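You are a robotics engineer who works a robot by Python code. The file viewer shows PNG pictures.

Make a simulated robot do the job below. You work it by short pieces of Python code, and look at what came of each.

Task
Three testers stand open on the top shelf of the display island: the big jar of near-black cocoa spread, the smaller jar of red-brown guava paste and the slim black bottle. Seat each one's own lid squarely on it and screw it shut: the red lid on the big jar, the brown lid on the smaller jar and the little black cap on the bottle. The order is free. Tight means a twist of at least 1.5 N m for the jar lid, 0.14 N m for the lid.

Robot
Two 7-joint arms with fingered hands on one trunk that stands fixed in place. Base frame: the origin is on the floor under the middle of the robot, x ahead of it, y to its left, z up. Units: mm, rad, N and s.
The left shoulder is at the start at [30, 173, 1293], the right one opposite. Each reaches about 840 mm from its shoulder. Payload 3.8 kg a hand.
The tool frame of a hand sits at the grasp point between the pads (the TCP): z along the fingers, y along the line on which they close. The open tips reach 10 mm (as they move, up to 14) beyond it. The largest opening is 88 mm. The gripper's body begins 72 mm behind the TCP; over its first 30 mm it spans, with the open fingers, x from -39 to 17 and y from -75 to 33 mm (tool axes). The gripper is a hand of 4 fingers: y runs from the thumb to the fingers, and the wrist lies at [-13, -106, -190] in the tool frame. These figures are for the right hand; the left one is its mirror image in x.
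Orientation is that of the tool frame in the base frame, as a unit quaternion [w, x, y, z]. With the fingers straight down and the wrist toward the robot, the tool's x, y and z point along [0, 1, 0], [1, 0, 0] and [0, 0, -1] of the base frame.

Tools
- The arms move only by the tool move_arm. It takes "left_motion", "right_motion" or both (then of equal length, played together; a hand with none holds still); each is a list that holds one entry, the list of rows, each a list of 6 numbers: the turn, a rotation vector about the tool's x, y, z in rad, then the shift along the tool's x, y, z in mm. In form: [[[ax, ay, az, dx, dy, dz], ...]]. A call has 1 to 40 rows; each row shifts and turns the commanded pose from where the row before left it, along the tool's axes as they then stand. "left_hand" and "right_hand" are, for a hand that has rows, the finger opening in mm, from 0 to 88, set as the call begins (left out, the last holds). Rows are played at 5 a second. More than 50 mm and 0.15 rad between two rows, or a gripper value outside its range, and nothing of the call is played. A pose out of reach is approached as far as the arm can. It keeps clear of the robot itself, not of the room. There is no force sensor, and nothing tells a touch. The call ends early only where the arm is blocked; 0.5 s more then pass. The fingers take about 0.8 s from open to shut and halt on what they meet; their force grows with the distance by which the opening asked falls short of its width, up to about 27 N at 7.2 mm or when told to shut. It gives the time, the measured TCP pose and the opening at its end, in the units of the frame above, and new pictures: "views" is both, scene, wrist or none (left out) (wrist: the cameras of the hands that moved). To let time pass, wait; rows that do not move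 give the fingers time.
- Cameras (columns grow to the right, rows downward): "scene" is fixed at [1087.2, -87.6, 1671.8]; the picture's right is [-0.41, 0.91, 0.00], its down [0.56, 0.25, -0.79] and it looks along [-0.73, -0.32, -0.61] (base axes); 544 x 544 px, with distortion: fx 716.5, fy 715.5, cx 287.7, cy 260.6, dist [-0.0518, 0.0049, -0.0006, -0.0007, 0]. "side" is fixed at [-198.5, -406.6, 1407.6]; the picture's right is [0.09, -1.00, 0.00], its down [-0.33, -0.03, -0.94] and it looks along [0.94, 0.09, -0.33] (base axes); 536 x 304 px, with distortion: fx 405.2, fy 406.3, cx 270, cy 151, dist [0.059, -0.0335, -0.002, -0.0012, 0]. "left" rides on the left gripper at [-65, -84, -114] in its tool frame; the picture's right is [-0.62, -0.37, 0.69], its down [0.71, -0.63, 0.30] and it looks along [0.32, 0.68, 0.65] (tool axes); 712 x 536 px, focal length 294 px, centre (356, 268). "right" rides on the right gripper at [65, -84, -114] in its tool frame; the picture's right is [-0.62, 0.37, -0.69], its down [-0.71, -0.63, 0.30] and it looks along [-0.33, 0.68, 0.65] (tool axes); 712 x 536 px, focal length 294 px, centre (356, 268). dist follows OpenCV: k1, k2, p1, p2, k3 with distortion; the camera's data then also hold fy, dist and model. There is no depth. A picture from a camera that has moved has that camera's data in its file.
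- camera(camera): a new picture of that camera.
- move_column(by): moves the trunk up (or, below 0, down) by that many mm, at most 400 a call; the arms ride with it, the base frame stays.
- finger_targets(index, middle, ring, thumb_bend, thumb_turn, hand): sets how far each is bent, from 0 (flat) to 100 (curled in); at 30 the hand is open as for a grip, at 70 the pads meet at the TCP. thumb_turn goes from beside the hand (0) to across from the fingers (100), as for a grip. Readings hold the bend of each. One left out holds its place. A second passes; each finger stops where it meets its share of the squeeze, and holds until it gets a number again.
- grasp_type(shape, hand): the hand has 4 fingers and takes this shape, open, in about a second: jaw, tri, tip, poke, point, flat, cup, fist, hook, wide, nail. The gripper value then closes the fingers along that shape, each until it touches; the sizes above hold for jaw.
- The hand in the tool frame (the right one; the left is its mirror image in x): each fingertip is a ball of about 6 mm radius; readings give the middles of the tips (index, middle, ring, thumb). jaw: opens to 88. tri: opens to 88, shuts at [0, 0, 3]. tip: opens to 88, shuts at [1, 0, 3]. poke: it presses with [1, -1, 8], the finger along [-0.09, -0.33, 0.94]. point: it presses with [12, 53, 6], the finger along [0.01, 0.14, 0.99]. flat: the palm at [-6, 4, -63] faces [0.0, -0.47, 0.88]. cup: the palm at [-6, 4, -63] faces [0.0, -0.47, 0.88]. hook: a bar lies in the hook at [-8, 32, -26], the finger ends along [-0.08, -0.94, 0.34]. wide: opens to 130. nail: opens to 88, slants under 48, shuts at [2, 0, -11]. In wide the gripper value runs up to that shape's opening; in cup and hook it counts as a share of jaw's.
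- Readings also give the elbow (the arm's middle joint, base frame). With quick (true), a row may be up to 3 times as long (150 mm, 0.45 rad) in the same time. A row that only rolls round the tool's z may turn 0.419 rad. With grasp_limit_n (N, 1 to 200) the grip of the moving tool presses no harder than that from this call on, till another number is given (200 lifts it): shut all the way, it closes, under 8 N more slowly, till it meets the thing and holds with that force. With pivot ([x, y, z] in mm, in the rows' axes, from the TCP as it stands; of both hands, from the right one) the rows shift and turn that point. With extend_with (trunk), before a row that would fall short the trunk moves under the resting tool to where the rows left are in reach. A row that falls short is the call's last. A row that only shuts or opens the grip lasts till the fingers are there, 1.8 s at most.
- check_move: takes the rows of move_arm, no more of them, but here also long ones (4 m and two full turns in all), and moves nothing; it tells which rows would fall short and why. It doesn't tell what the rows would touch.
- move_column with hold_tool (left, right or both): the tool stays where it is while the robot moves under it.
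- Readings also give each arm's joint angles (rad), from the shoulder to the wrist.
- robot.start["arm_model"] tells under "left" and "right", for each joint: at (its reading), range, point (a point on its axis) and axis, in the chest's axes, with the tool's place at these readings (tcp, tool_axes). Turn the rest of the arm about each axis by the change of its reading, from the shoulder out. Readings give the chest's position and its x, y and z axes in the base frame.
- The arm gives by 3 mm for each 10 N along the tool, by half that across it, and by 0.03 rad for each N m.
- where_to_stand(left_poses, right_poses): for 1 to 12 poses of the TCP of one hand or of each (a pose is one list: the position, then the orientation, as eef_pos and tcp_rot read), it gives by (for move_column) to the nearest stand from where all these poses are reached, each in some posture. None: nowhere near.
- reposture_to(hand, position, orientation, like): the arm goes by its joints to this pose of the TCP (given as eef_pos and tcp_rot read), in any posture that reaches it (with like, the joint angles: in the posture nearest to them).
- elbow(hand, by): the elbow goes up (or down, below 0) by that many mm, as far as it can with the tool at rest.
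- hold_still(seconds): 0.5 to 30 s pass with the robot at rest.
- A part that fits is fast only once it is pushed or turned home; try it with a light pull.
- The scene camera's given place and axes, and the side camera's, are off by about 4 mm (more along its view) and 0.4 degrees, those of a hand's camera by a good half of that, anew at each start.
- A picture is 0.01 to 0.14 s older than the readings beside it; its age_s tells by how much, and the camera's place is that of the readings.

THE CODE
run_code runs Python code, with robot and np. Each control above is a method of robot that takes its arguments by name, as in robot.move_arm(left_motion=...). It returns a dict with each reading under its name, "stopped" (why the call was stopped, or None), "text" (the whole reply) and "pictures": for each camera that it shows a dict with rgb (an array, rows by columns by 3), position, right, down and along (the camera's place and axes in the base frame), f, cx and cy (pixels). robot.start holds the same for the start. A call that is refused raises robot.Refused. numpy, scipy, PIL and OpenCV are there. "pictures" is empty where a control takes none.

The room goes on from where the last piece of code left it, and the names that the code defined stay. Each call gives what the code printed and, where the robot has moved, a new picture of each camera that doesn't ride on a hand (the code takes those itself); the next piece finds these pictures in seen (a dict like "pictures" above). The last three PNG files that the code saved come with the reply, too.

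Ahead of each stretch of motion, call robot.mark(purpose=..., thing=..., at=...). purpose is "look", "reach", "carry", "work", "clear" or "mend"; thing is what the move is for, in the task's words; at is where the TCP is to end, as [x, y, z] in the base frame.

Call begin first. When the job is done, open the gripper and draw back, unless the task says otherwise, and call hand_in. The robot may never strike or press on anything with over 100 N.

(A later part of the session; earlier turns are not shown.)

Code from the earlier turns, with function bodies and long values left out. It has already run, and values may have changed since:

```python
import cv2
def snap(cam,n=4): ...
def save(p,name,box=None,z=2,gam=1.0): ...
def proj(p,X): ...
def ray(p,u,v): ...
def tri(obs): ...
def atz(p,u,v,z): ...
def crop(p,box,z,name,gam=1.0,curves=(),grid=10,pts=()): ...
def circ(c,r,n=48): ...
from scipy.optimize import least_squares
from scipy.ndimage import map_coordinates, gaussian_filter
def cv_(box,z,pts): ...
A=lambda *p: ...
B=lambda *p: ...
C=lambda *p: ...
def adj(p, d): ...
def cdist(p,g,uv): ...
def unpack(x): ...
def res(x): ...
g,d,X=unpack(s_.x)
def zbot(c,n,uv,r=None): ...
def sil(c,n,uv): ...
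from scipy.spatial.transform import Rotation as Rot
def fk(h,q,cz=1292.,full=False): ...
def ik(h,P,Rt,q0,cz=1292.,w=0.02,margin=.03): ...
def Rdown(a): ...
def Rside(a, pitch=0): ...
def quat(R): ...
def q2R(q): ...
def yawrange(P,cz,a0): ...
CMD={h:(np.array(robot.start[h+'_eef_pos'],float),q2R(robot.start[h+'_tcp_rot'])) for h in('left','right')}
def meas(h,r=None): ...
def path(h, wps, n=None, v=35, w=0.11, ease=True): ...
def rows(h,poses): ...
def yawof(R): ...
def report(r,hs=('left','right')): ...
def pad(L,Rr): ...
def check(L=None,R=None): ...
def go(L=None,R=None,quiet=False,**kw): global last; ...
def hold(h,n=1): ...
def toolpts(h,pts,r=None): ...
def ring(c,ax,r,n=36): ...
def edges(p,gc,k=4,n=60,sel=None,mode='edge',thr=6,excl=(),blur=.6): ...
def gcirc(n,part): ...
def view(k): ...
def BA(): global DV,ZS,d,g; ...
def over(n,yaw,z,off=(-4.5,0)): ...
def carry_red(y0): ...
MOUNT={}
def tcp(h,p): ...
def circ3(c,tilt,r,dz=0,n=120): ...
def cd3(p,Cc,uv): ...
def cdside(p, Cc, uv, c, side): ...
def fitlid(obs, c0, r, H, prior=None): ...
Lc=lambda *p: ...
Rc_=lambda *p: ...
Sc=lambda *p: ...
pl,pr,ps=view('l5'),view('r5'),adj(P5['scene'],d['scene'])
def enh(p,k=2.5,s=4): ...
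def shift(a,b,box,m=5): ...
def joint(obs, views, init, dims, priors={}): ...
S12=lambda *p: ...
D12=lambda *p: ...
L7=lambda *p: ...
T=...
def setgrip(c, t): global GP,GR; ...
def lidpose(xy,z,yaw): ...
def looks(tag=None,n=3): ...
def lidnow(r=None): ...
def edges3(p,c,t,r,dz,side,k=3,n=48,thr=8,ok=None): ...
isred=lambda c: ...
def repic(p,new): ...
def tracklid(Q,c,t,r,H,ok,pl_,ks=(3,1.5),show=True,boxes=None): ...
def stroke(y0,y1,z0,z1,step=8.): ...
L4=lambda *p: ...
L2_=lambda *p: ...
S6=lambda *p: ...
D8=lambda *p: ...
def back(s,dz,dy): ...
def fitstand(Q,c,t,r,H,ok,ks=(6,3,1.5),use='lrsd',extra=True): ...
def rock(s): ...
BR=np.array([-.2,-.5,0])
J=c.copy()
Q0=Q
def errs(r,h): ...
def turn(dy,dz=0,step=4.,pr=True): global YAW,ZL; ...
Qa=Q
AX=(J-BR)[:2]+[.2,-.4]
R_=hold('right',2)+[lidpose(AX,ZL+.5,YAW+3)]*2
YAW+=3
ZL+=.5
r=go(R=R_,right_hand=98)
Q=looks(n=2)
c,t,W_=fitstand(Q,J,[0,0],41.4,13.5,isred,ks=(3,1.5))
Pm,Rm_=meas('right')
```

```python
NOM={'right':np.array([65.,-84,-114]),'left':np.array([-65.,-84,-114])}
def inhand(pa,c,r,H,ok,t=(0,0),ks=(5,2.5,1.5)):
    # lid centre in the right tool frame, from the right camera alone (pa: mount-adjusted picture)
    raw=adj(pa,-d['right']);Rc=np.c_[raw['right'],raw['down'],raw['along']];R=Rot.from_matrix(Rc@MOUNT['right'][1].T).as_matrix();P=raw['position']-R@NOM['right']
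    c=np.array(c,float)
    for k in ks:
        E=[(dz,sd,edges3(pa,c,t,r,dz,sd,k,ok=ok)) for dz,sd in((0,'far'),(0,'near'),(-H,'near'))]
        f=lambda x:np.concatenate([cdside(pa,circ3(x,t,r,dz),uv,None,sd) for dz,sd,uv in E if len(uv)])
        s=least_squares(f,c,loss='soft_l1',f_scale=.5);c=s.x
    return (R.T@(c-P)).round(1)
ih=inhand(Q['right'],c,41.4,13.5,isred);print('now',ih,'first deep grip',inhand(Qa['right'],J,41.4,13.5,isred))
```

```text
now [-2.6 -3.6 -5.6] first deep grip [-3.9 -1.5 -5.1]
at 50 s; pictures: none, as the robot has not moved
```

```python
P,R=CMD['right'];AX=(P+R@np.array([ih[0],ih[1],0]))[:2];GP=np.array([0.,-1.,0])
r=go(R=[lidpose(AX,ZL,YAW)]*2,quiet=True)
r=go(R=hold('right',1),right_hand=0);report(r,['left'])
Qb=looks(n=2);print(inhand(Qb['right'],c,41.4,13.5,isred))
def bg(a,b): return shift(a['left'],b['left'],(120,20,260,130),m=16)[0]
robot.mark(purpose='work',thing='red lid',at=[float(x) for x in lidpose(AX,ZL,YAW-20)[0]])
def tighten(steps,lim,r_,H,ok,dy=3):
    global Q
    for i in range(steps):
        r=turn(dy if np.isscalar(dy) else dy[min(i,len(dy)-1)],step=2);Q=looks(n=1)
        ih=inhand(Q['right'],c,r_,H,ok);e=errs(r,'right');th=r['right_fingertips'][3][0]
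        print('   inhand',ih,'bg',bg(Qb,Q),r['right_bend'])
        if e[1][2]>lim:print('limit');break
        if np.linalg.norm(e[0][:2])>3.5 or th-ih[0]>7 or abs(ih[0]-GP[0])>5:print('slip');break
    return r
r=tighten(5,.058,41.4,13.5,isred,dy=[5,4,3])
crop(Q['left'],(220,120,600,480),3,'l.png',grid=20)
crop(Q['right'],(200,200,480,480),3,'r.png',grid=20)
```

```text
t 51.6 stopped None
right [ 590.5 -343.9 1076.5] err [2.7 0.4 1.7] [0.003 0.005 0.003] yaw 22.2 w 82.6 tips [[4.9, 45.8, 3.0], [-9.8, 44.8, 3.3], [-23.3, 42.0, -0.6], [0.1, -48.2, 2.6]]
t 51.6 stopped None
left [ 593.6 -346.7 1029.2] err [ 0.6 -2.3  1.2] [-0.001 -0.002 -0.002] yaw 19.9 w 81.3 tips [[-4.9, 47.5, 2.5], [9.1, 42.6, 4.6], [23.1, 43.9, 1.5], [-0.9, -52.9, 0.5]]
[-0.7 -2.3 -4.6]
yaw 17 R [1.9 1.8 2.6] [0.005 0.004 0.017] L [ 0.7 -2.3  1.2] [-0.002 -0.002 -0.008] w 81.9 81.3 
   Rt [[7.5, 44.4, 4.2], [-8.4, 44.4, 3.7], [-23.0, 41.4, -0.4], [-3.1, -47.5, 2.3]] Lt [[-4.9, 47.5, 2.5], [9.1, 42.6, 4.6], [23.1, 43.9, 1.5], [-0.9, -52.9, 0.5]]
   inhand [-1.5 -2.3 -3.3] bg [-1.5   -0.875] [33.0, 35.0, 39.0, 32.0, 99.0]
yaw 13 R [1.8 2.3 2.5] [0.005 0.003 0.027] L [ 0.7 -2.8  1.3] [-0.    -0.004 -0.022] w 81.6 81.4 
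   Rt [[7.4, 43.8, 3.6], [-8.5, 44.1, 3.3], [-22.8, 42.0, -0.5], [-3.1, -47.5, 2.3]] Lt [[-4.9, 47.5, 2.5], [9.1, 42.6, 4.6], [23.1, 43.9, 1.5], [-0.9, -52.9, 0.5]]
   inhand [-2.5 -2.3 -3.3] bg [-6.5   -4.375] [33.0, 35.0, 38.0, 32.0, 99.0]
yaw 10 R [0.7 2.9 2.9] [0.006 0.    0.031] L [ 0.4 -2.5  0.1] [-0.002 -0.    -0.026] w 80.1 81.7 
   Rt [[7.4, 43.8, 3.6], [-8.6, 43.1, 4.3], [-22.8, 42.0, -0.5], [-2.1, -46.3, 1.8]] Lt [[-4.9, 47.5, 2.5], [9.1, 42.6, 4.6], [23.1, 43.9, 1.5], [-0.2, -53.0, 0.1]]
   inhand [-3.4 -2.9 -3. ] bg [-9.375 -6.5  ] [34.0, 35.0, 38.0, 33.0, 99.0]
yaw 7 R [2.2 4.1 3.4] [0.004 0.002 0.031] L [-0.9 -4.2 -0.9] [-0.001 -0.001 -0.028] w 79.5 86.7 
   Rt [[6.6, 42.2, 3.5], [-10.2, 42.4, 3.2], [-22.6, 41.6, 1.0], [4.0, -46.1, 2.1]] Lt [[-5.4, 45.6, 2.9], [9.1, 42.6, 4.6], [23.1, 43.9, 1.5], [-0.2, -53.0, 0.1]]
   inhand [-6.1 -3.5 -2.7] bg [-10.375  -7.25 ] [35.0, 36.0, 38.0, 33.0, 96.0]
slip
at 55 s; pictures: scene, side, l.png, r.png
```

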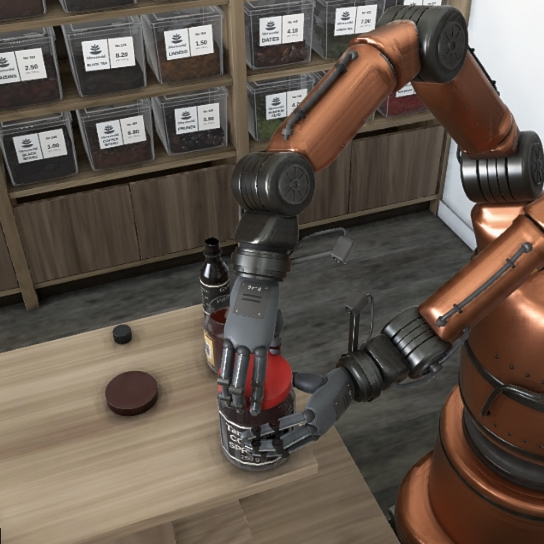

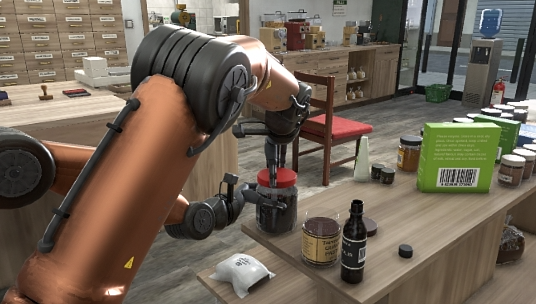

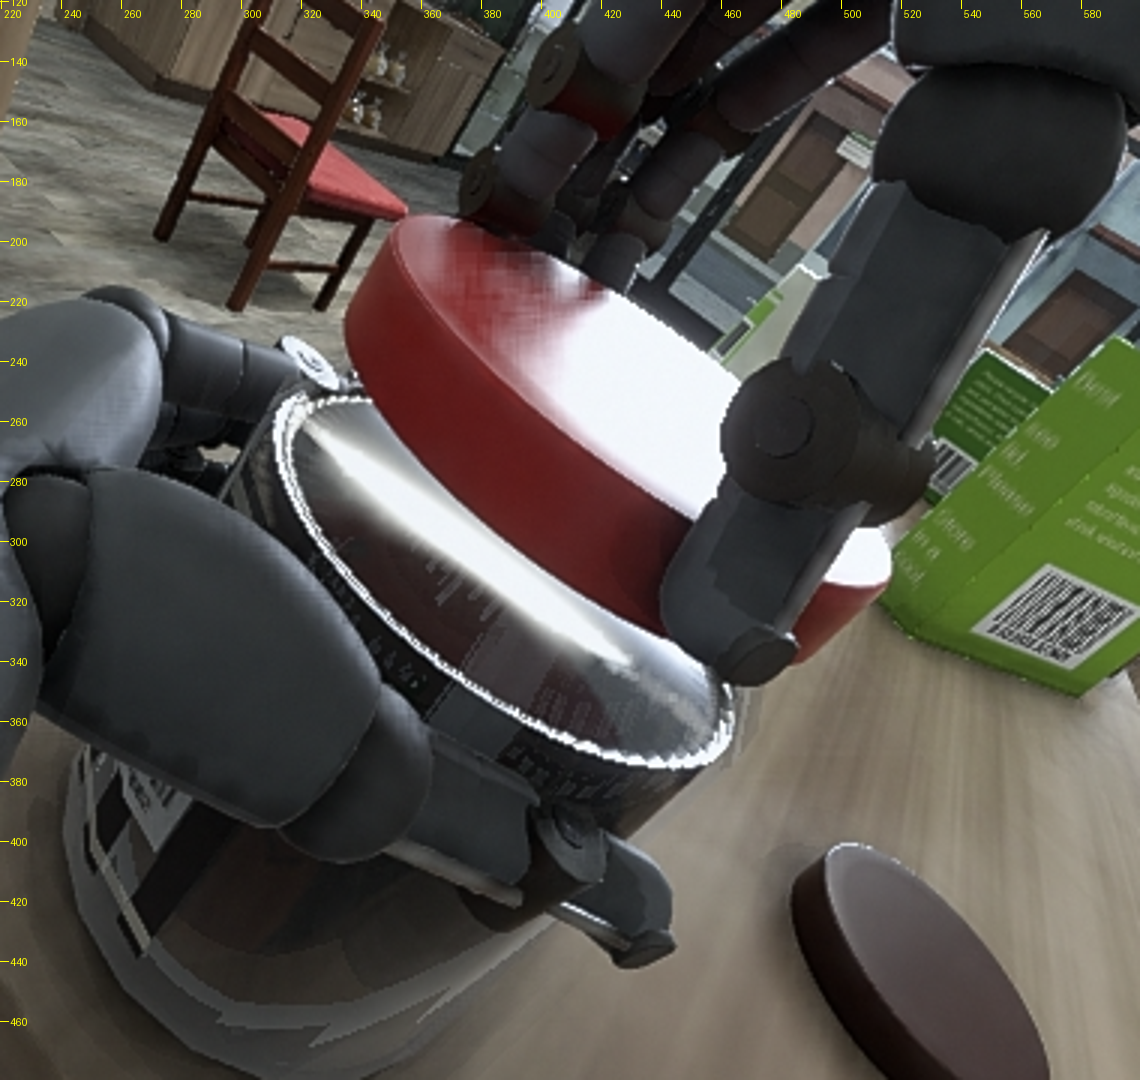

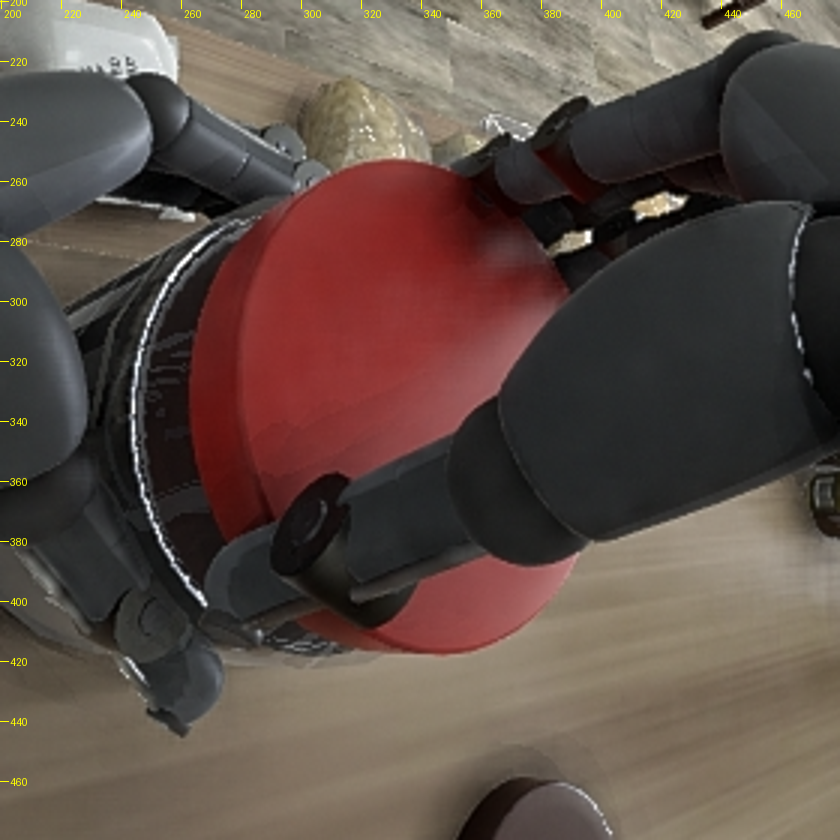

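```python
Qc=Q
r=robot.hold_still(seconds=2);last=r;report(r);print(r['right_bend'],r['left_bend'])
Q=looks(n=3);print(inhand(Q['right'],c,41.4,13.5,isred),bg(Qb,Q),'thumb px',shift(Qc['right'],Q['right'],(285,355,320,410)))
print(r['text'])
crop(Q['left'],(400,140,600,380),6,'l.png',grid=20,gam=.6)
```

```text
t 57.1 stopped None
left [ 592.4 -348.4 1027.2] err [-0.6 -4.  -0.8] [-0.003 -0.    -0.02 ] yaw 18.9 w 86.7 tips [[-5.0, 45.1, 4.3], [8.6, 41.7, 6.8], [23.4, 42.2, 2.3], [0.2, -55.9, -0.2]]
right [ 588.1 -339.1 1078. ] err [0.3 5.5 3.2] [0.004 0.004 0.018] yaw 8.0 w 80.1 tips [[5.4, 41.6, 5.0], [-9.6, 42.8, 4.0], [-22.6, 41.6, 1.0], [1.0, -46.9, 1.9]]
[35.0, 36.0, 38.0, 33.0, 97.0] [33.0, 36.0, 36.0, 30.0, 97.0]
[-6.6 -3.6 -2.7] [-7. -5.] thumb px (array([3.125, 2.125]), 0.89)
time: 57.1
left_eef_pos: [592.4, -348.4, 1027.2]
left_tcp_rot: [0.524, 0.445, 0.623, -0.375]
left_grip_width: 86.7
left_shape: wide
left_bend: [33.0, 36.0, 36.0, 30.0, 97.0]
left_fingertips: [[-5.0, 45.1, 4.3], [8.6, 41.7, 6.8], [23.4, 42.2, 2.3], [0.2, -55.9, -0.2]]
left_joint angles: [-0.801, 1.321, -0.176, 1.197, 0.3, -0.602, 1.152]
left_elbow: [257.7, -21.3, 1214.9]
right_eef_pos: [588.1, -339.1, 1078.0]
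right_tcp_rot: [-0.003, 0.656, 0.755, 0.0]
right_grip_width: 80.1
right_shape: wide
right_bend: [35.0, 36.0, 38.0, 33.0, 97.0]
right_fingertips: [[5.4, 41.6, 5.0], [-9.6, 42.8, 4.0], [-22.6, 41.6, 1.0], [1.0, -46.9, 1.9]]
right_joint angles: [0.079, 0.473, -0.274, 1.367, 0.175, 0.646, -0.639]
right_elbow: [204.4, -289.8, 1340.7]
trunk travel left (down, up): [-100.0, 490.0]
chest position: [-0.3, 0.8, 1093.6]
chest axes: [[1.0, 0.0, 0.0], [0.0, 1.0, -0.0005], [0.0, 0.0005, 1.0]]
at 57 s; pictures: scene, side, l.png
```

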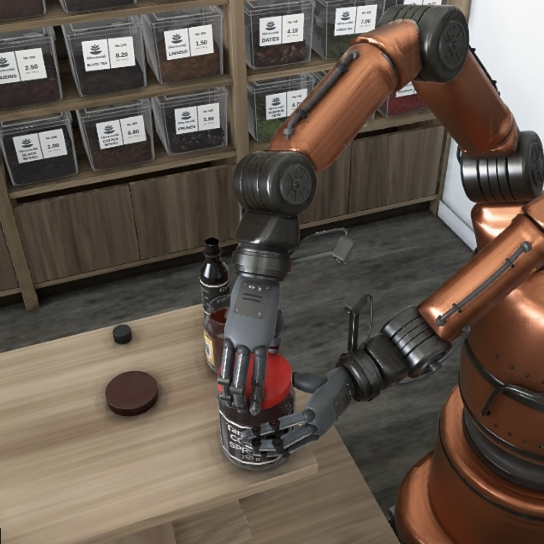

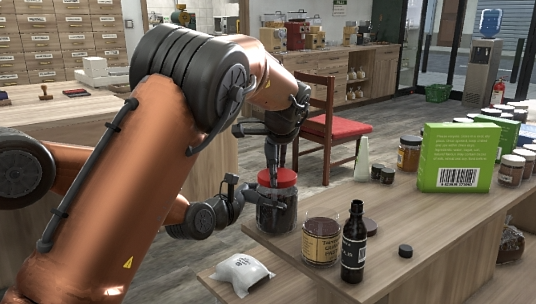

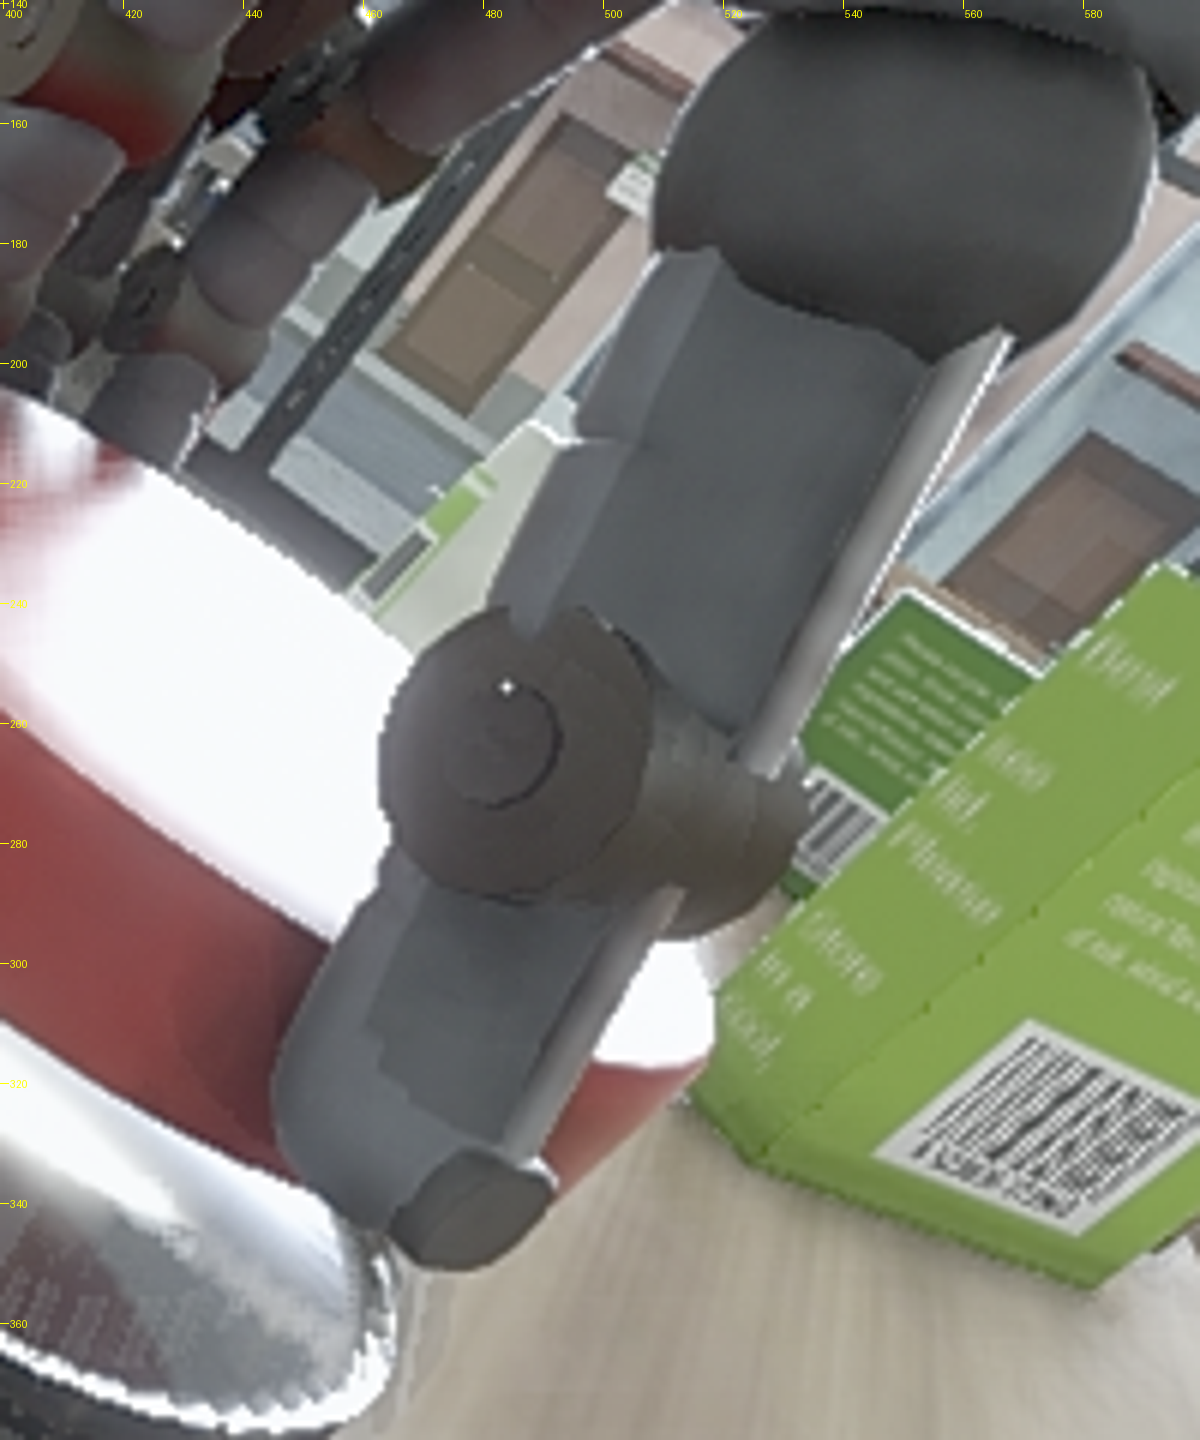

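```python
B0=np.array([.2,0,0])
def lat(r):
    e=errs(r,'right');return (CMD['right'][1].T@(e[0]-B0)).round(1)
def step(dy=0,sx=0,sy=0,dz=0,wait=2,r_=41.4,H=13.5,ok=isred):
    global AX,Q,YAW,ZL
    R=CMD['right'][1];AX=AX+(R@np.array([sx,sy,0]))[:2];YAW-=dy;ZL+=dz
    tgt=lidpose(AX,ZL,YAW);r=go(R=path('right',[tgt],n=2)+[tgt]*wait,quiet=True)
    Q=looks(n=1);ih=inhand(Q['right'],c,r_,H,ok);(a,b),(a2,b2)=errs(r,'right'),errs(r,'left')
    print('yaw %.0f'%YAW,'lat',lat(r),'twR %.3f twL %.3f'%(b[2],b2[2]),'L',a2.round(1),'inhand',ih,'bg',bg(Qb,Q),'w',r['right_grip_width'],'\n    tips',r['right_fingertips'])
    return r,ih
r,ih=step(0,4.5,3.)
r,ih=step(2,0,1.)
```

```text
yaw 7 lat [ 1.9 -1.4 -3.1] twR 0.015 twL -0.017 L [-0.4 -3.7 -1.1] inhand [-7.3 -4.2 -2.7] bg [-6.375 -5.   ] w 80.2 
    tips [[5.4, 41.1, 4.5], [-9.6, 42.8, 4.0], [-23.0, 40.8, 1.0], [1.0, -46.9, 1.9]]
yaw 5 lat [ 3.1 -1.  -4.4] twR 0.019 twL -0.017 L [ 0.6 -2.4  0.1] inhand [-8.5 -4.3 -2.8] bg [-6.375 -4.25 ] w 80.5 
    tips [[5.4, 41.1, 4.5], [-9.6, 42.8, 4.0], [-22.3, 42.5, 1.5], [-2.0, -47.9, 2.2]]
at 59 s; pictures: scene, side
```

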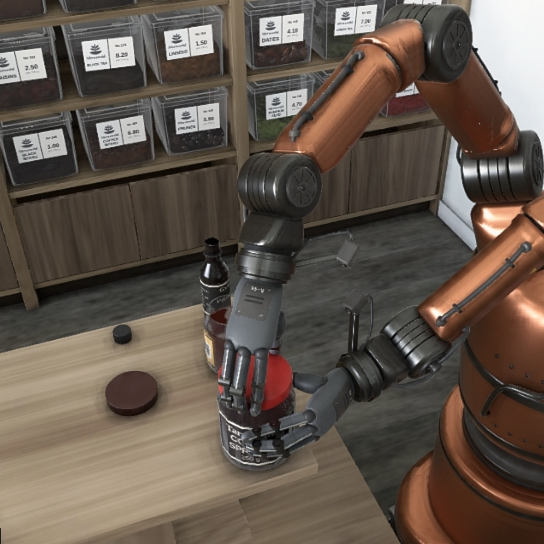

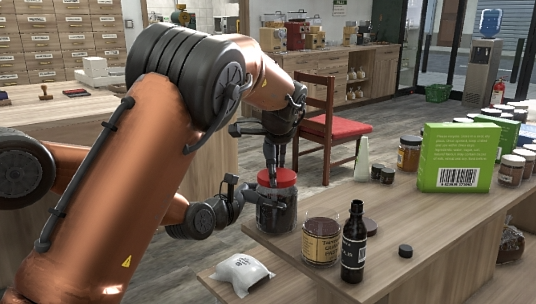

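```python
for k in range(3):
    r,ih=step(3,0.5,.6,dz=1 if k<2 else 0,wait=1)
    if r['right_fingertips'][3][0]>2 or errs(r,'right')[1][2]>.055:break
crop(Q['left'],(220,120,600,480),3,'l.png',grid=20)
crop(Q['right'],(200,200,480,480),3,'r.png',grid=20)
```

```text
yaw 2 lat [ 3.2  1.4 -3. ] twR 0.026 twL -0.021 L [ 0.9 -2.2  0.1] inhand [-9.  -5.  -2.7] bg [-8.375 -5.125] w 84.3 
    tips [[5.1, 39.9, 5.2], [-8.3, 42.8, 4.0], [-22.3, 42.5, 1.5], [-3.3, -47.9, 1.8]]
yaw -1 lat [ 3.3  0.2 -1.1] twR 0.036 twL -0.033 L [ 0.7 -2.3  0.5] inhand [-9.5 -5.  -2.5] bg [-11.875  -8.125] w 84.1 
    tips [[5.1, 39.9, 5.2], [-8.3, 42.8, 4.0], [-21.3, 41.9, 2.0], [-3.3, -47.9, 1.8]]
yaw -4 lat [ 6.9 -0.3 -2.2] twR 0.008 twL -0.011 L [-1.3 -4.8  1.7] inhand [-11.2 -10.4 -15.6] bg [-4.75 -1.  ] w 73.4 
    tips [[4.0, 33.1, 5.3], [-9.5, 38.5, 3.4], [-23.1, 41.3, 1.0], [16.2, -32.1, 4.6]]
at 62 s; pictures: scene, side, l.png, r.png
```

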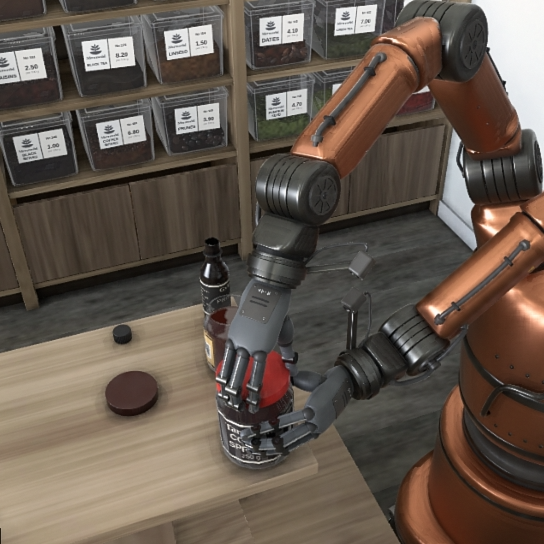

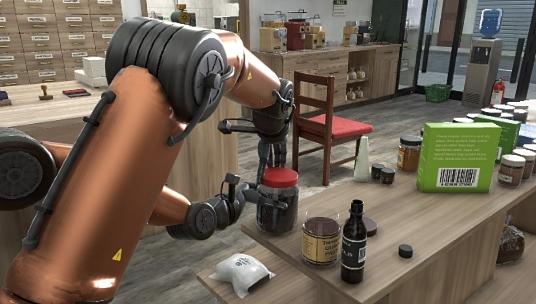

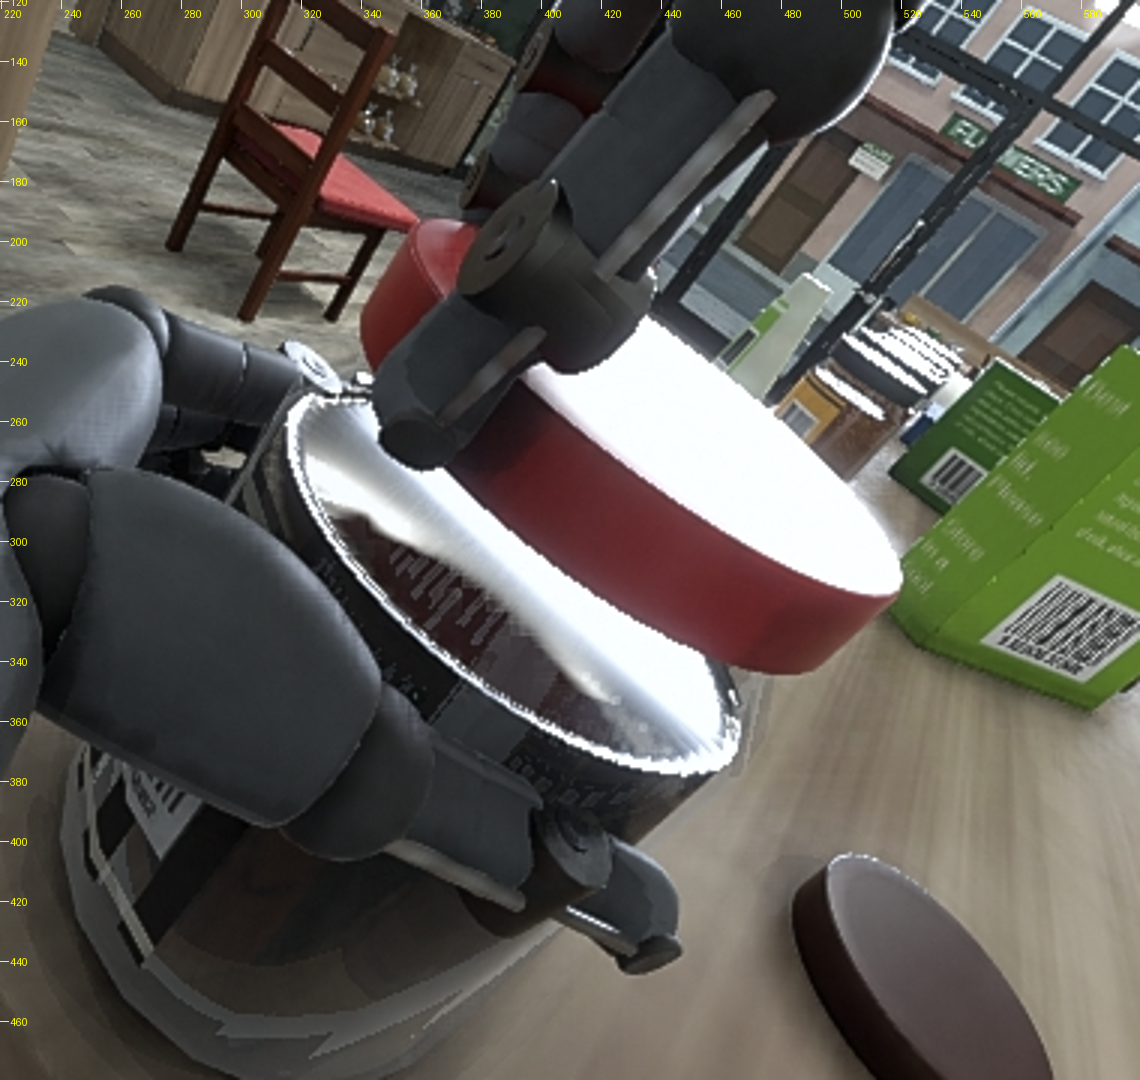

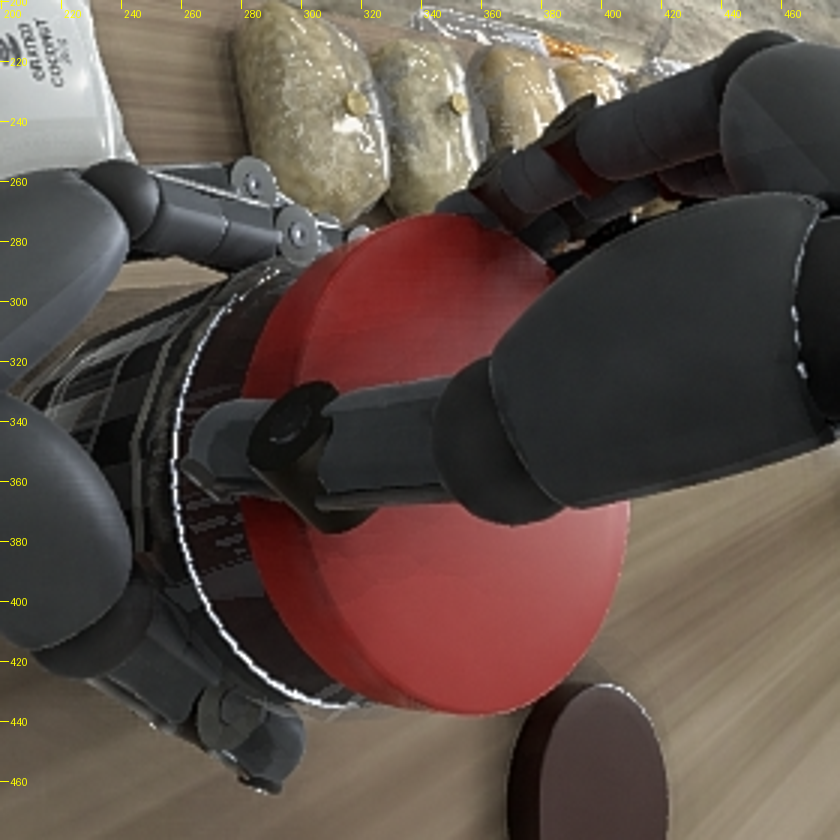

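```python
R=CMD['right'][1];AX=AX+(R@np.array([-7,-5,0]))[:2];ZL-=1
robot.mark(purpose='mend',thing='red lid',at=[float(x) for x in lidpose(AX,ZL,YAW)[0]])
r=go(R=path('right',[lidpose(AX,ZL,YAW)],n=4),right_hand=106);report(r,['left'])
Q=looks(n=3)
c,t,W_=fitstand(Q,c,[0,0],41.4,13.5,isred,ks=(4,2,1.5));print(inhand(Q['right'],c,41.4,13.5,isred))
crop(Q['left'],(220,120,600,480),3,'l.png',grid=20)
```

```text
t 63.3 stopped None
right [ 587.6 -345.  1076.7] err [ 0.1 -0.1  0.9] [ 0.     0.003 -0.002] yaw -4.1 w 107.7 tips [[4.7, 59.8, -3.2], [-8.7, 59.2, -2.1], [-22.9, 59.3, -5.0], [2.2, -60.1, -3.8]]
t 63.3 stopped None
left [ 594.2 -346.1 1029.1] err [ 1.2 -1.7  1.1] [-0.003 -0.001 -0.003] yaw 19.8 w 86.9 tips [[-3.9, 44.9, 3.9], [9.2, 42.3, 5.3], [24.3, 43.1, 2.1], [-1.5, -54.0, -0.4]]
lid [ 589.3 -345.8 1081.7] tilt [-0.1  0.8]
brown [ 587.7 -528.9  975.1] tilt [0.1 0. ]
view offsets [ 0.6  0.   2.4 -1.3  0.3  0.3  1.2 -0.3  0.7  0.5  1.2  0.1] res 2.5 0.46
[ 0.2  1.4 -2.5]
at 63 s; pictures: scene, side, l.png
```

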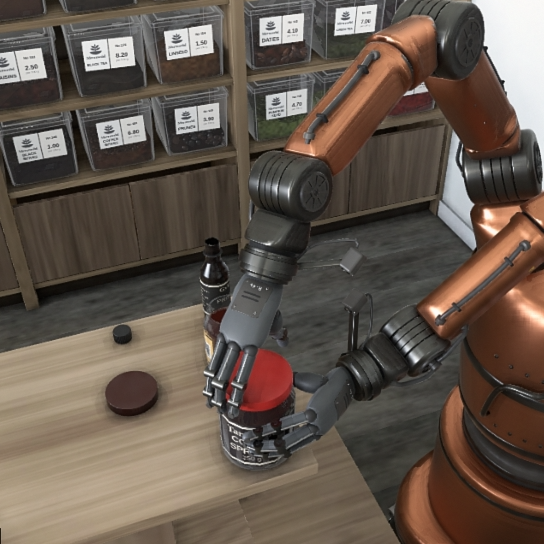

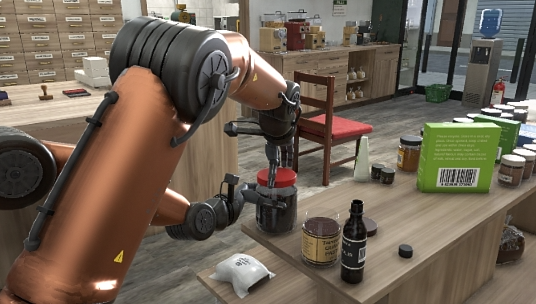

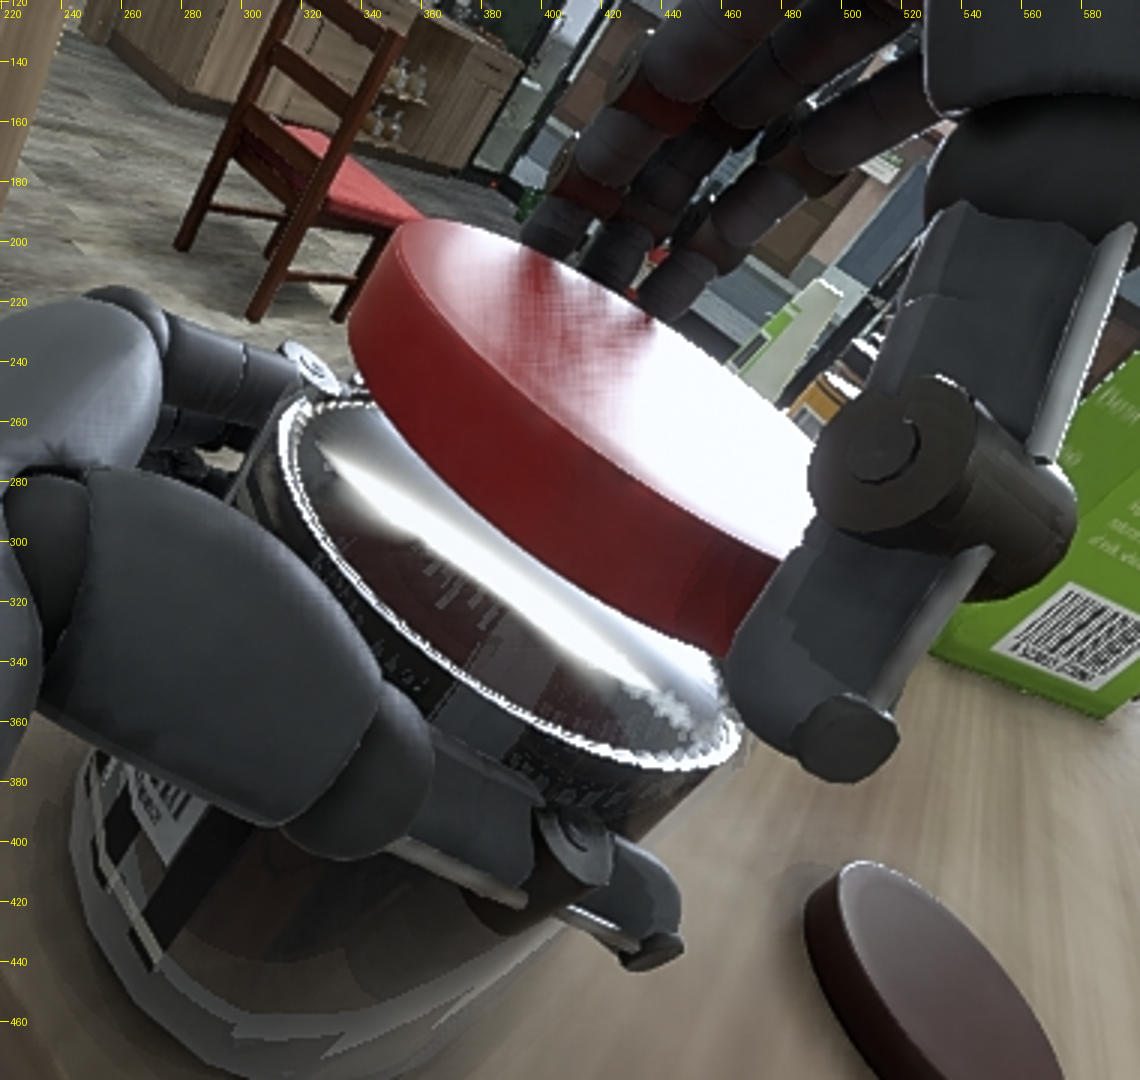

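```python
def fsnap(cam,n):
    ps=[robot.camera(camera=cam)['pictures'][cam] for _ in range(n)]
    p=dict(ps[-1]);p['f32']=np.mean([q['rgb'].astype(float) for q in ps],0);p['rgb']=p['f32'].round().astype(np.uint8);return p
pr_=fsnap('right',24);pl_=fsnap('left',24)
def hp(p,box,name,k=25,z=5,ch=0,s=3):
    a=p['f32'][...,ch];a=gaussian_filter(a,.7)-gaussian_filter(a,s);q=dict(p);q['rgb']=np.repeat(np.clip(128+k*a,0,255)[...,None],3,2).astype(np.uint8);crop(q,box,z,name,grid=20)
hp(pr_,(245,230,415,420),'r.png',k=60,z=6)
hp(pl_,(320,180,520,350),'l.png',k=60,z=6)
```

```text
at 63 s; pictures: r.png, l.png
```

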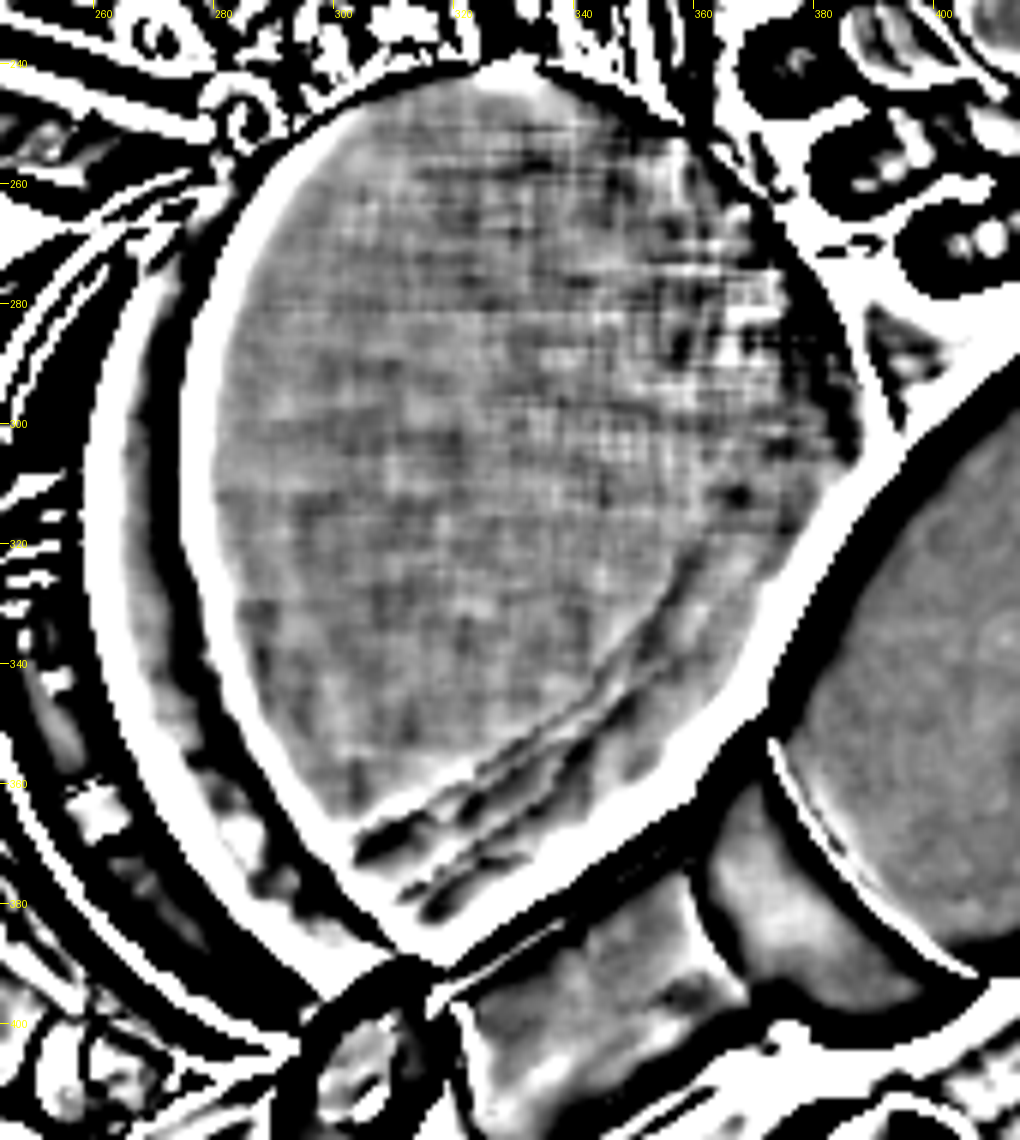

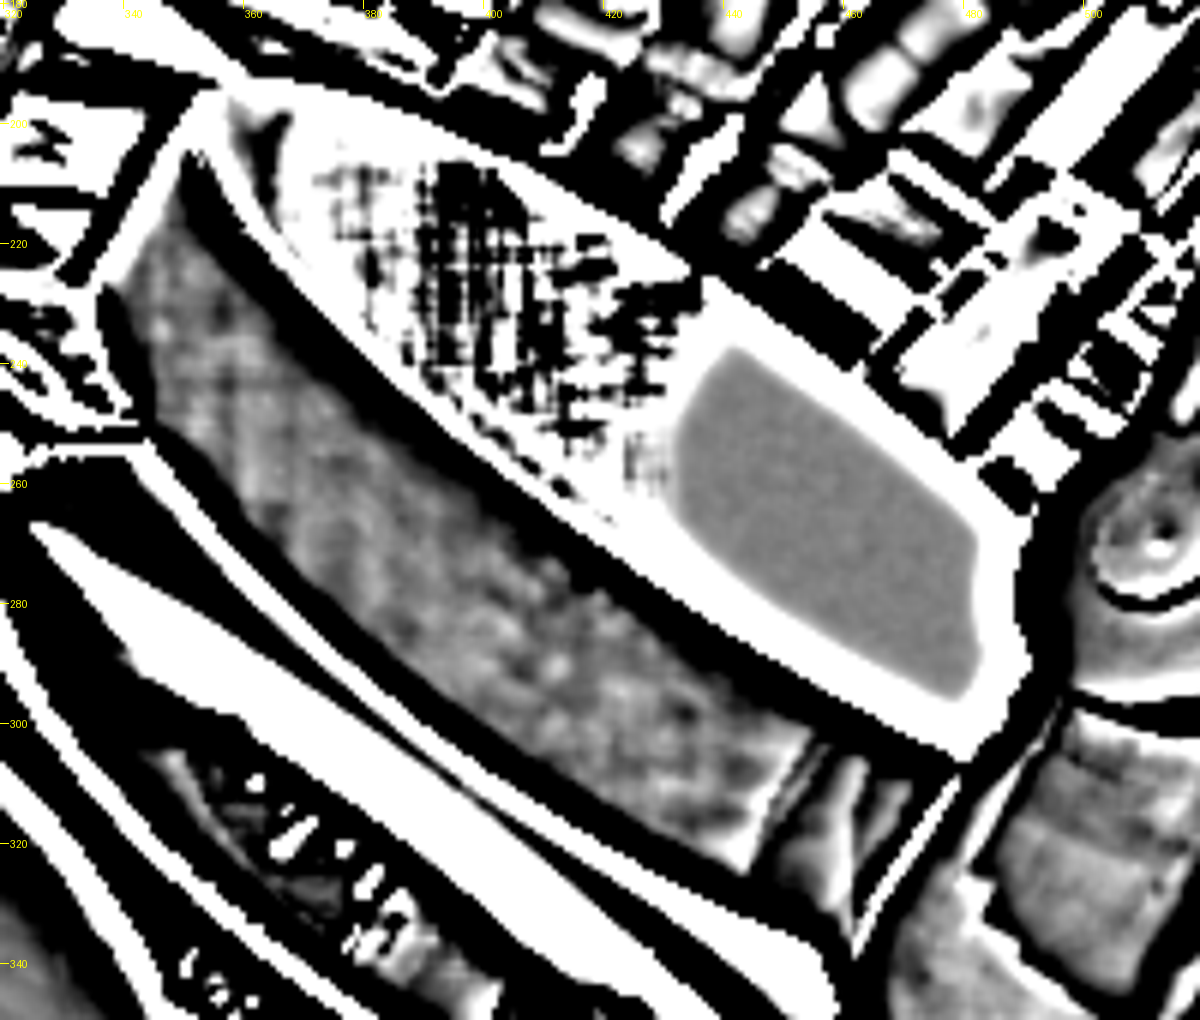

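```python
def fitc(pa,c,r,H,ok,t=(0,0),ks=(4,2,1.5)):
    c=np.array(c,float)
    for k in ks:
        E=[(dz,sd,edges3(pa,c,t,r,dz,sd,k,ok=ok)) for dz,sd in((0,'far'),(0,'near'),(-H,'near'))]
        f=lambda x:np.concatenate([cdside(pa,circ3(x,t,r,dz),uv,None,sd) for dz,sd,uv in E if len(uv)])
        c=least_squares(f,c,loss='soft_l1',f_scale=.5).x
    return c
def unwarp(pa,c,r,okm,s1=1.2,s2=4.,t=(0,0),res=.5):
    a=pa.get('f32',pa['rgb'].astype(float));xs=np.arange(-r,r+.01,res);X,Y=np.meshgrid(xs,xs)
    Rm=Rot.from_rotvec([t[0],t[1],0]).as_matrix()
    uv=proj(pa,c+np.c_[X.ravel(),Y.ravel(),0*X.ravel()]@Rm.T)
    I=np.stack([map_coordinates(a[...,k],[uv[:,1],uv[:,0]],order=1).reshape(X.shape) for k in range(3)],-1)
    M=(np.hypot(X,Y)<r-3)&okm(I);M=cv2.erode(M.astype(np.uint8),np.ones((7,7),np.uint8)).astype(float)
    v=np.log(I.sum(2)+5);G_=lambda s:gaussian_filter(v*M,s/res)/(gaussian_filter(M,s/res)+1e-6)
    b=(G_(s1)-G_(s2));sd=np.sqrt(gaussian_filter(b*b*M,5/res)/(gaussian_filter(M,5/res)+1e-6))+1e-4
    M2=cv2.erode(M.astype(np.uint8),np.ones((9,9),np.uint8))
    return np.clip(b/sd,-2,2)*M2,M2.astype(float)
def rotcorr(A_,B_):
    a,ma=A_;b,mb=B_;n=a.shape[0];out=[]
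    for ang in np.arange(-180,180,1.):
        Mx=cv2.getRotationMatrix2D(((n-1)/2,(n-1)/2),-ang,1);ar=cv2.warpAffine(a,Mx,(n,n));mr=cv2.warpAffine(ma,Mx,(n,n))*mb
        out.append((ar*b).sum()/np.sqrt((ar*ar*mr).sum()*(b*b*mr).sum()+1e-9)*min(1,mr.sum()/2000))
    out=np.array(out);i=out.argmax();o2=out.copy();o2[np.arange(i-12,i+13)%360]=-1
    return int(i-180),round(float(out[i]),2),round(float(o2.max()),2)
redm=lambda I:(I[...,0]>1.5*I[...,1])&(I[...,0]>90)
pics={'r1':(view('r1'),g['red'][:3]),'r2':(view('r2'),g['red'][:3]),'r3':(view('r3'),g['red'][:3]),'hover':(pr,T['lid'][0]),'Q0':(Q0['right'],J),'Qa':(Qa['right'],J),'Qb':(Qb['right'],c),'now':(adj(pr_,d['right']),c)}
U={}
for k,(p_,c_) in pics.items():
    tt=T['lid'][1] if k=='hover' else (0,0)
    U[k]=unwarp(p_,fitc(p_,c_,41.4,13.5,isred,tt),41.4,redm,t=tt)
for a_,b_ in(('r1','r2'),('r2','r3'),('r2','hover'),('r2','Q0'),('r2','Qa'),('r2','Qb'),('r2','now'),('Q0','Qa'),('Qa','Qb'),('Qb','now'),('Qa','now')):print(a_,b_,rotcorr(U[a_],U[b_]))
im=np.concatenate([np.concatenate([U[k][0] for k in list(U)[i:i+4]],1) for i in(0,4)],0);save(np.clip(128+60*im,0,255).astype(np.uint8),'u.png',z=2)
```

```text
r1 r2 (97, 0.12, 0.04)
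r2 r3 (-31, 0.1, 0.08)
r2 hover (13, 0.17, 0.1)
r2 Q0 (47, 0.17, 0.08)
r2 Qa (-155, 0.1, 0.08)
r2 Qb (-63, 0.08, 0.08)
r2 now (-71, 0.04, 0.03)
Q0 Qa (-4, 0.38, 0.34)
Qa Qb (168, 0.62, 0.34)
Qb now (-13, 0.51, 0.39)
Qa now (-38, 0.34, 0.32)
at 63 s; pictures: u.png
```

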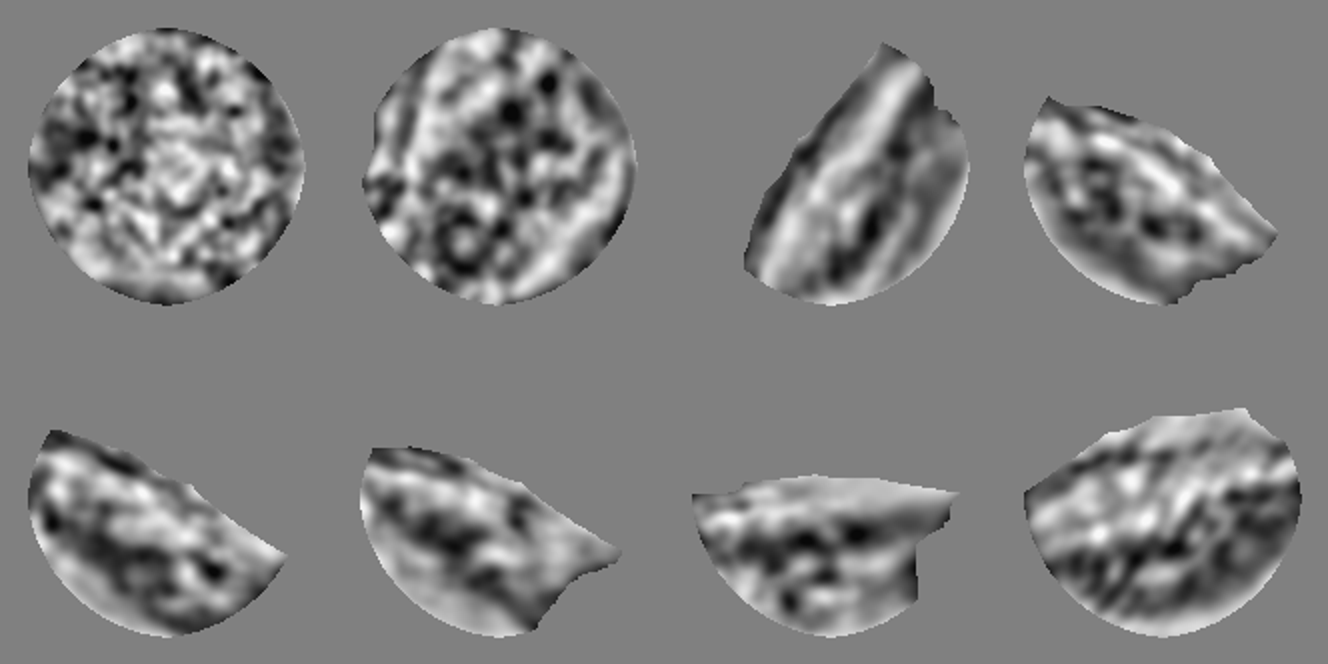

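```python
P,R=CMD['right'];AX=(P+R@np.array([.2,1.4,0]))[:2];GP=np.array([3.,-1.,0]);ZL-=2.5
robot.mark(purpose='mend',thing='red lid',at=[float(x) for x in lidpose(AX,ZL,YAW)[0]])
r=go(R=[lidpose(AX,ZL,YAW)]*2,quiet=True)
def info(r,r_=41.4,H=13.5,ok=isred):
    global Q,last
    last=r;Q=looks(n=2);ih=inhand(Q['right'],c,r_,H,ok);(a,b),(a2,b2)=errs(r,'right'),errs(r,'left')
    print('t',r['time'],'yaw %.0f'%YAW,'lat',lat(r),'twR %.3f twL %.3f'%(b[2],b2[2]),'L',a2.round(1),'inhand',ih,'bg',bg(Qb,Q),'w',r['right_grip_width'],r['right_bend'],'\n    tips',r['right_fingertips'])
    return ih
info(r);Qe=Q
r=robot.finger_targets(thumb_bend=70,hand='right');info(r)
print('hand px',shift(Qe['scene'],Q['scene'],(225,295,255,335)),'jar px',shift(Qe['scene'],Q['scene'],(226,420,246,450)))
```

```text
t 64.0 yaw -4 lat [ 0.4 -0.3 -1.8] twR -0.002 twL -0.003 L [ 1.1 -1.7  1.1] inhand [ 2.9 -3.  -6.5] bg [-0.25 -1.25] w 106.4 [24.0, 24.0, 23.0, 0.0, 100.0] 
    tips [[4.7, 59.8, -3.2], [-8.7, 59.2, -2.1], [-23.4, 60.2, -5.5], [-0.1, -58.4, -3.8]]
t 65.2 yaw -4 lat [-1.2 -3.3 -3.7] twR -0.005 twL 0.001 L [ 4.5 -0.9  1.1] inhand [ 4.   7.8 -5.6] bg [ 2.625 -2.875] w 80.9 [24.0, 24.0, 23.0, 2.0, 100.0] 
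    tips [[4.7, 59.8, -3.2], [-8.7, 59.2, -2.1], [-23.4, 60.2, -5.5], [-6.0, -36.6, 3.9]]
hand px (array([ 1.5 , -3.25]), 0.96) jar px (array([-0.25 ,  3.875]), 0.84)
at 65 s; pictures: scene, side
```

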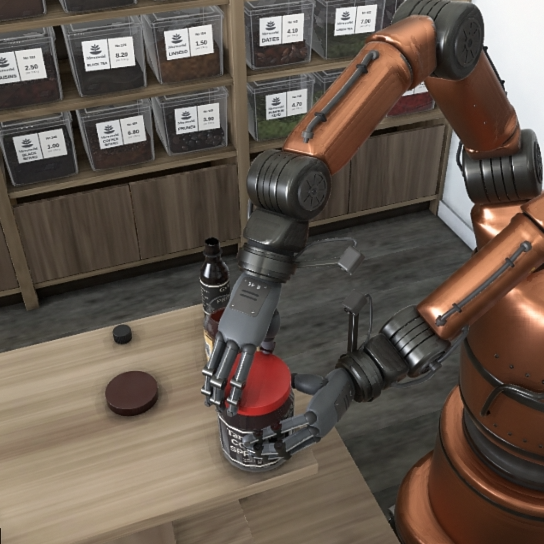

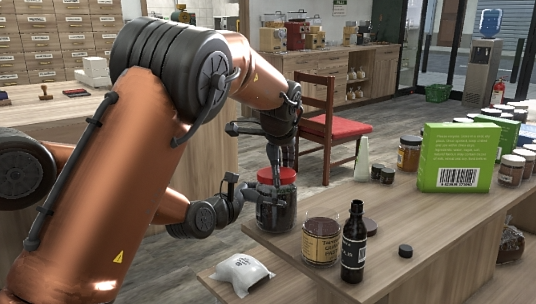

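```python
r=robot.finger_targets(index=70,middle=70,ring=70,hand='right');info(r)
print('hand px',shift(Qe['scene'],Q['scene'],(225,295,255,335)),'jar px',shift(Qe['scene'],Q['scene'],(226,420,246,450)))
c1,t1,_=fitstand(Q,c+[5,0,0],[0,.03],41.4,13.5,isred,ks=(4,2,1.5))
crop(Q['left'],(220,120,600,480),3,'l.png',grid=20)
crop(Q['right'],(200,200,480,480),3,'r.png',grid=20)
```

```text
t 66.4 yaw -4 lat [-1.5 -1.3 -3.8] twR -0.011 twL 0.005 L [ 3.2 -0.7  0.4] inhand [ 6.3  1.9 -3.9] bg [ 3.375 -1.5  ] w 76.9 [33.0, 32.0, 46.0, 33.0, 100.0] 
    tips [[13.0, 47.4, 2.3], [-12.9, 46.2, 5.7], [-31.5, 31.2, 0.7], [-3.4, -43.4, 3.0]]
hand px (array([-0.375, -3.   ]), 0.95) jar px (array([0.625, 2.875]), 0.95)
lid [ 592.9 -344.2 1081.9] tilt [-0.5  1.4]
brown [ 587.7 -528.9  975.1] tilt [0.1 0. ]
view offsets [  0.4   0.3   2.5  -0.9   0.2   0.5  -0.1   0.9 -11.4  -0.    0.4   0.1] res 11.4 0.55
at 66 s; pictures: scene, side, l.png, r.png
```

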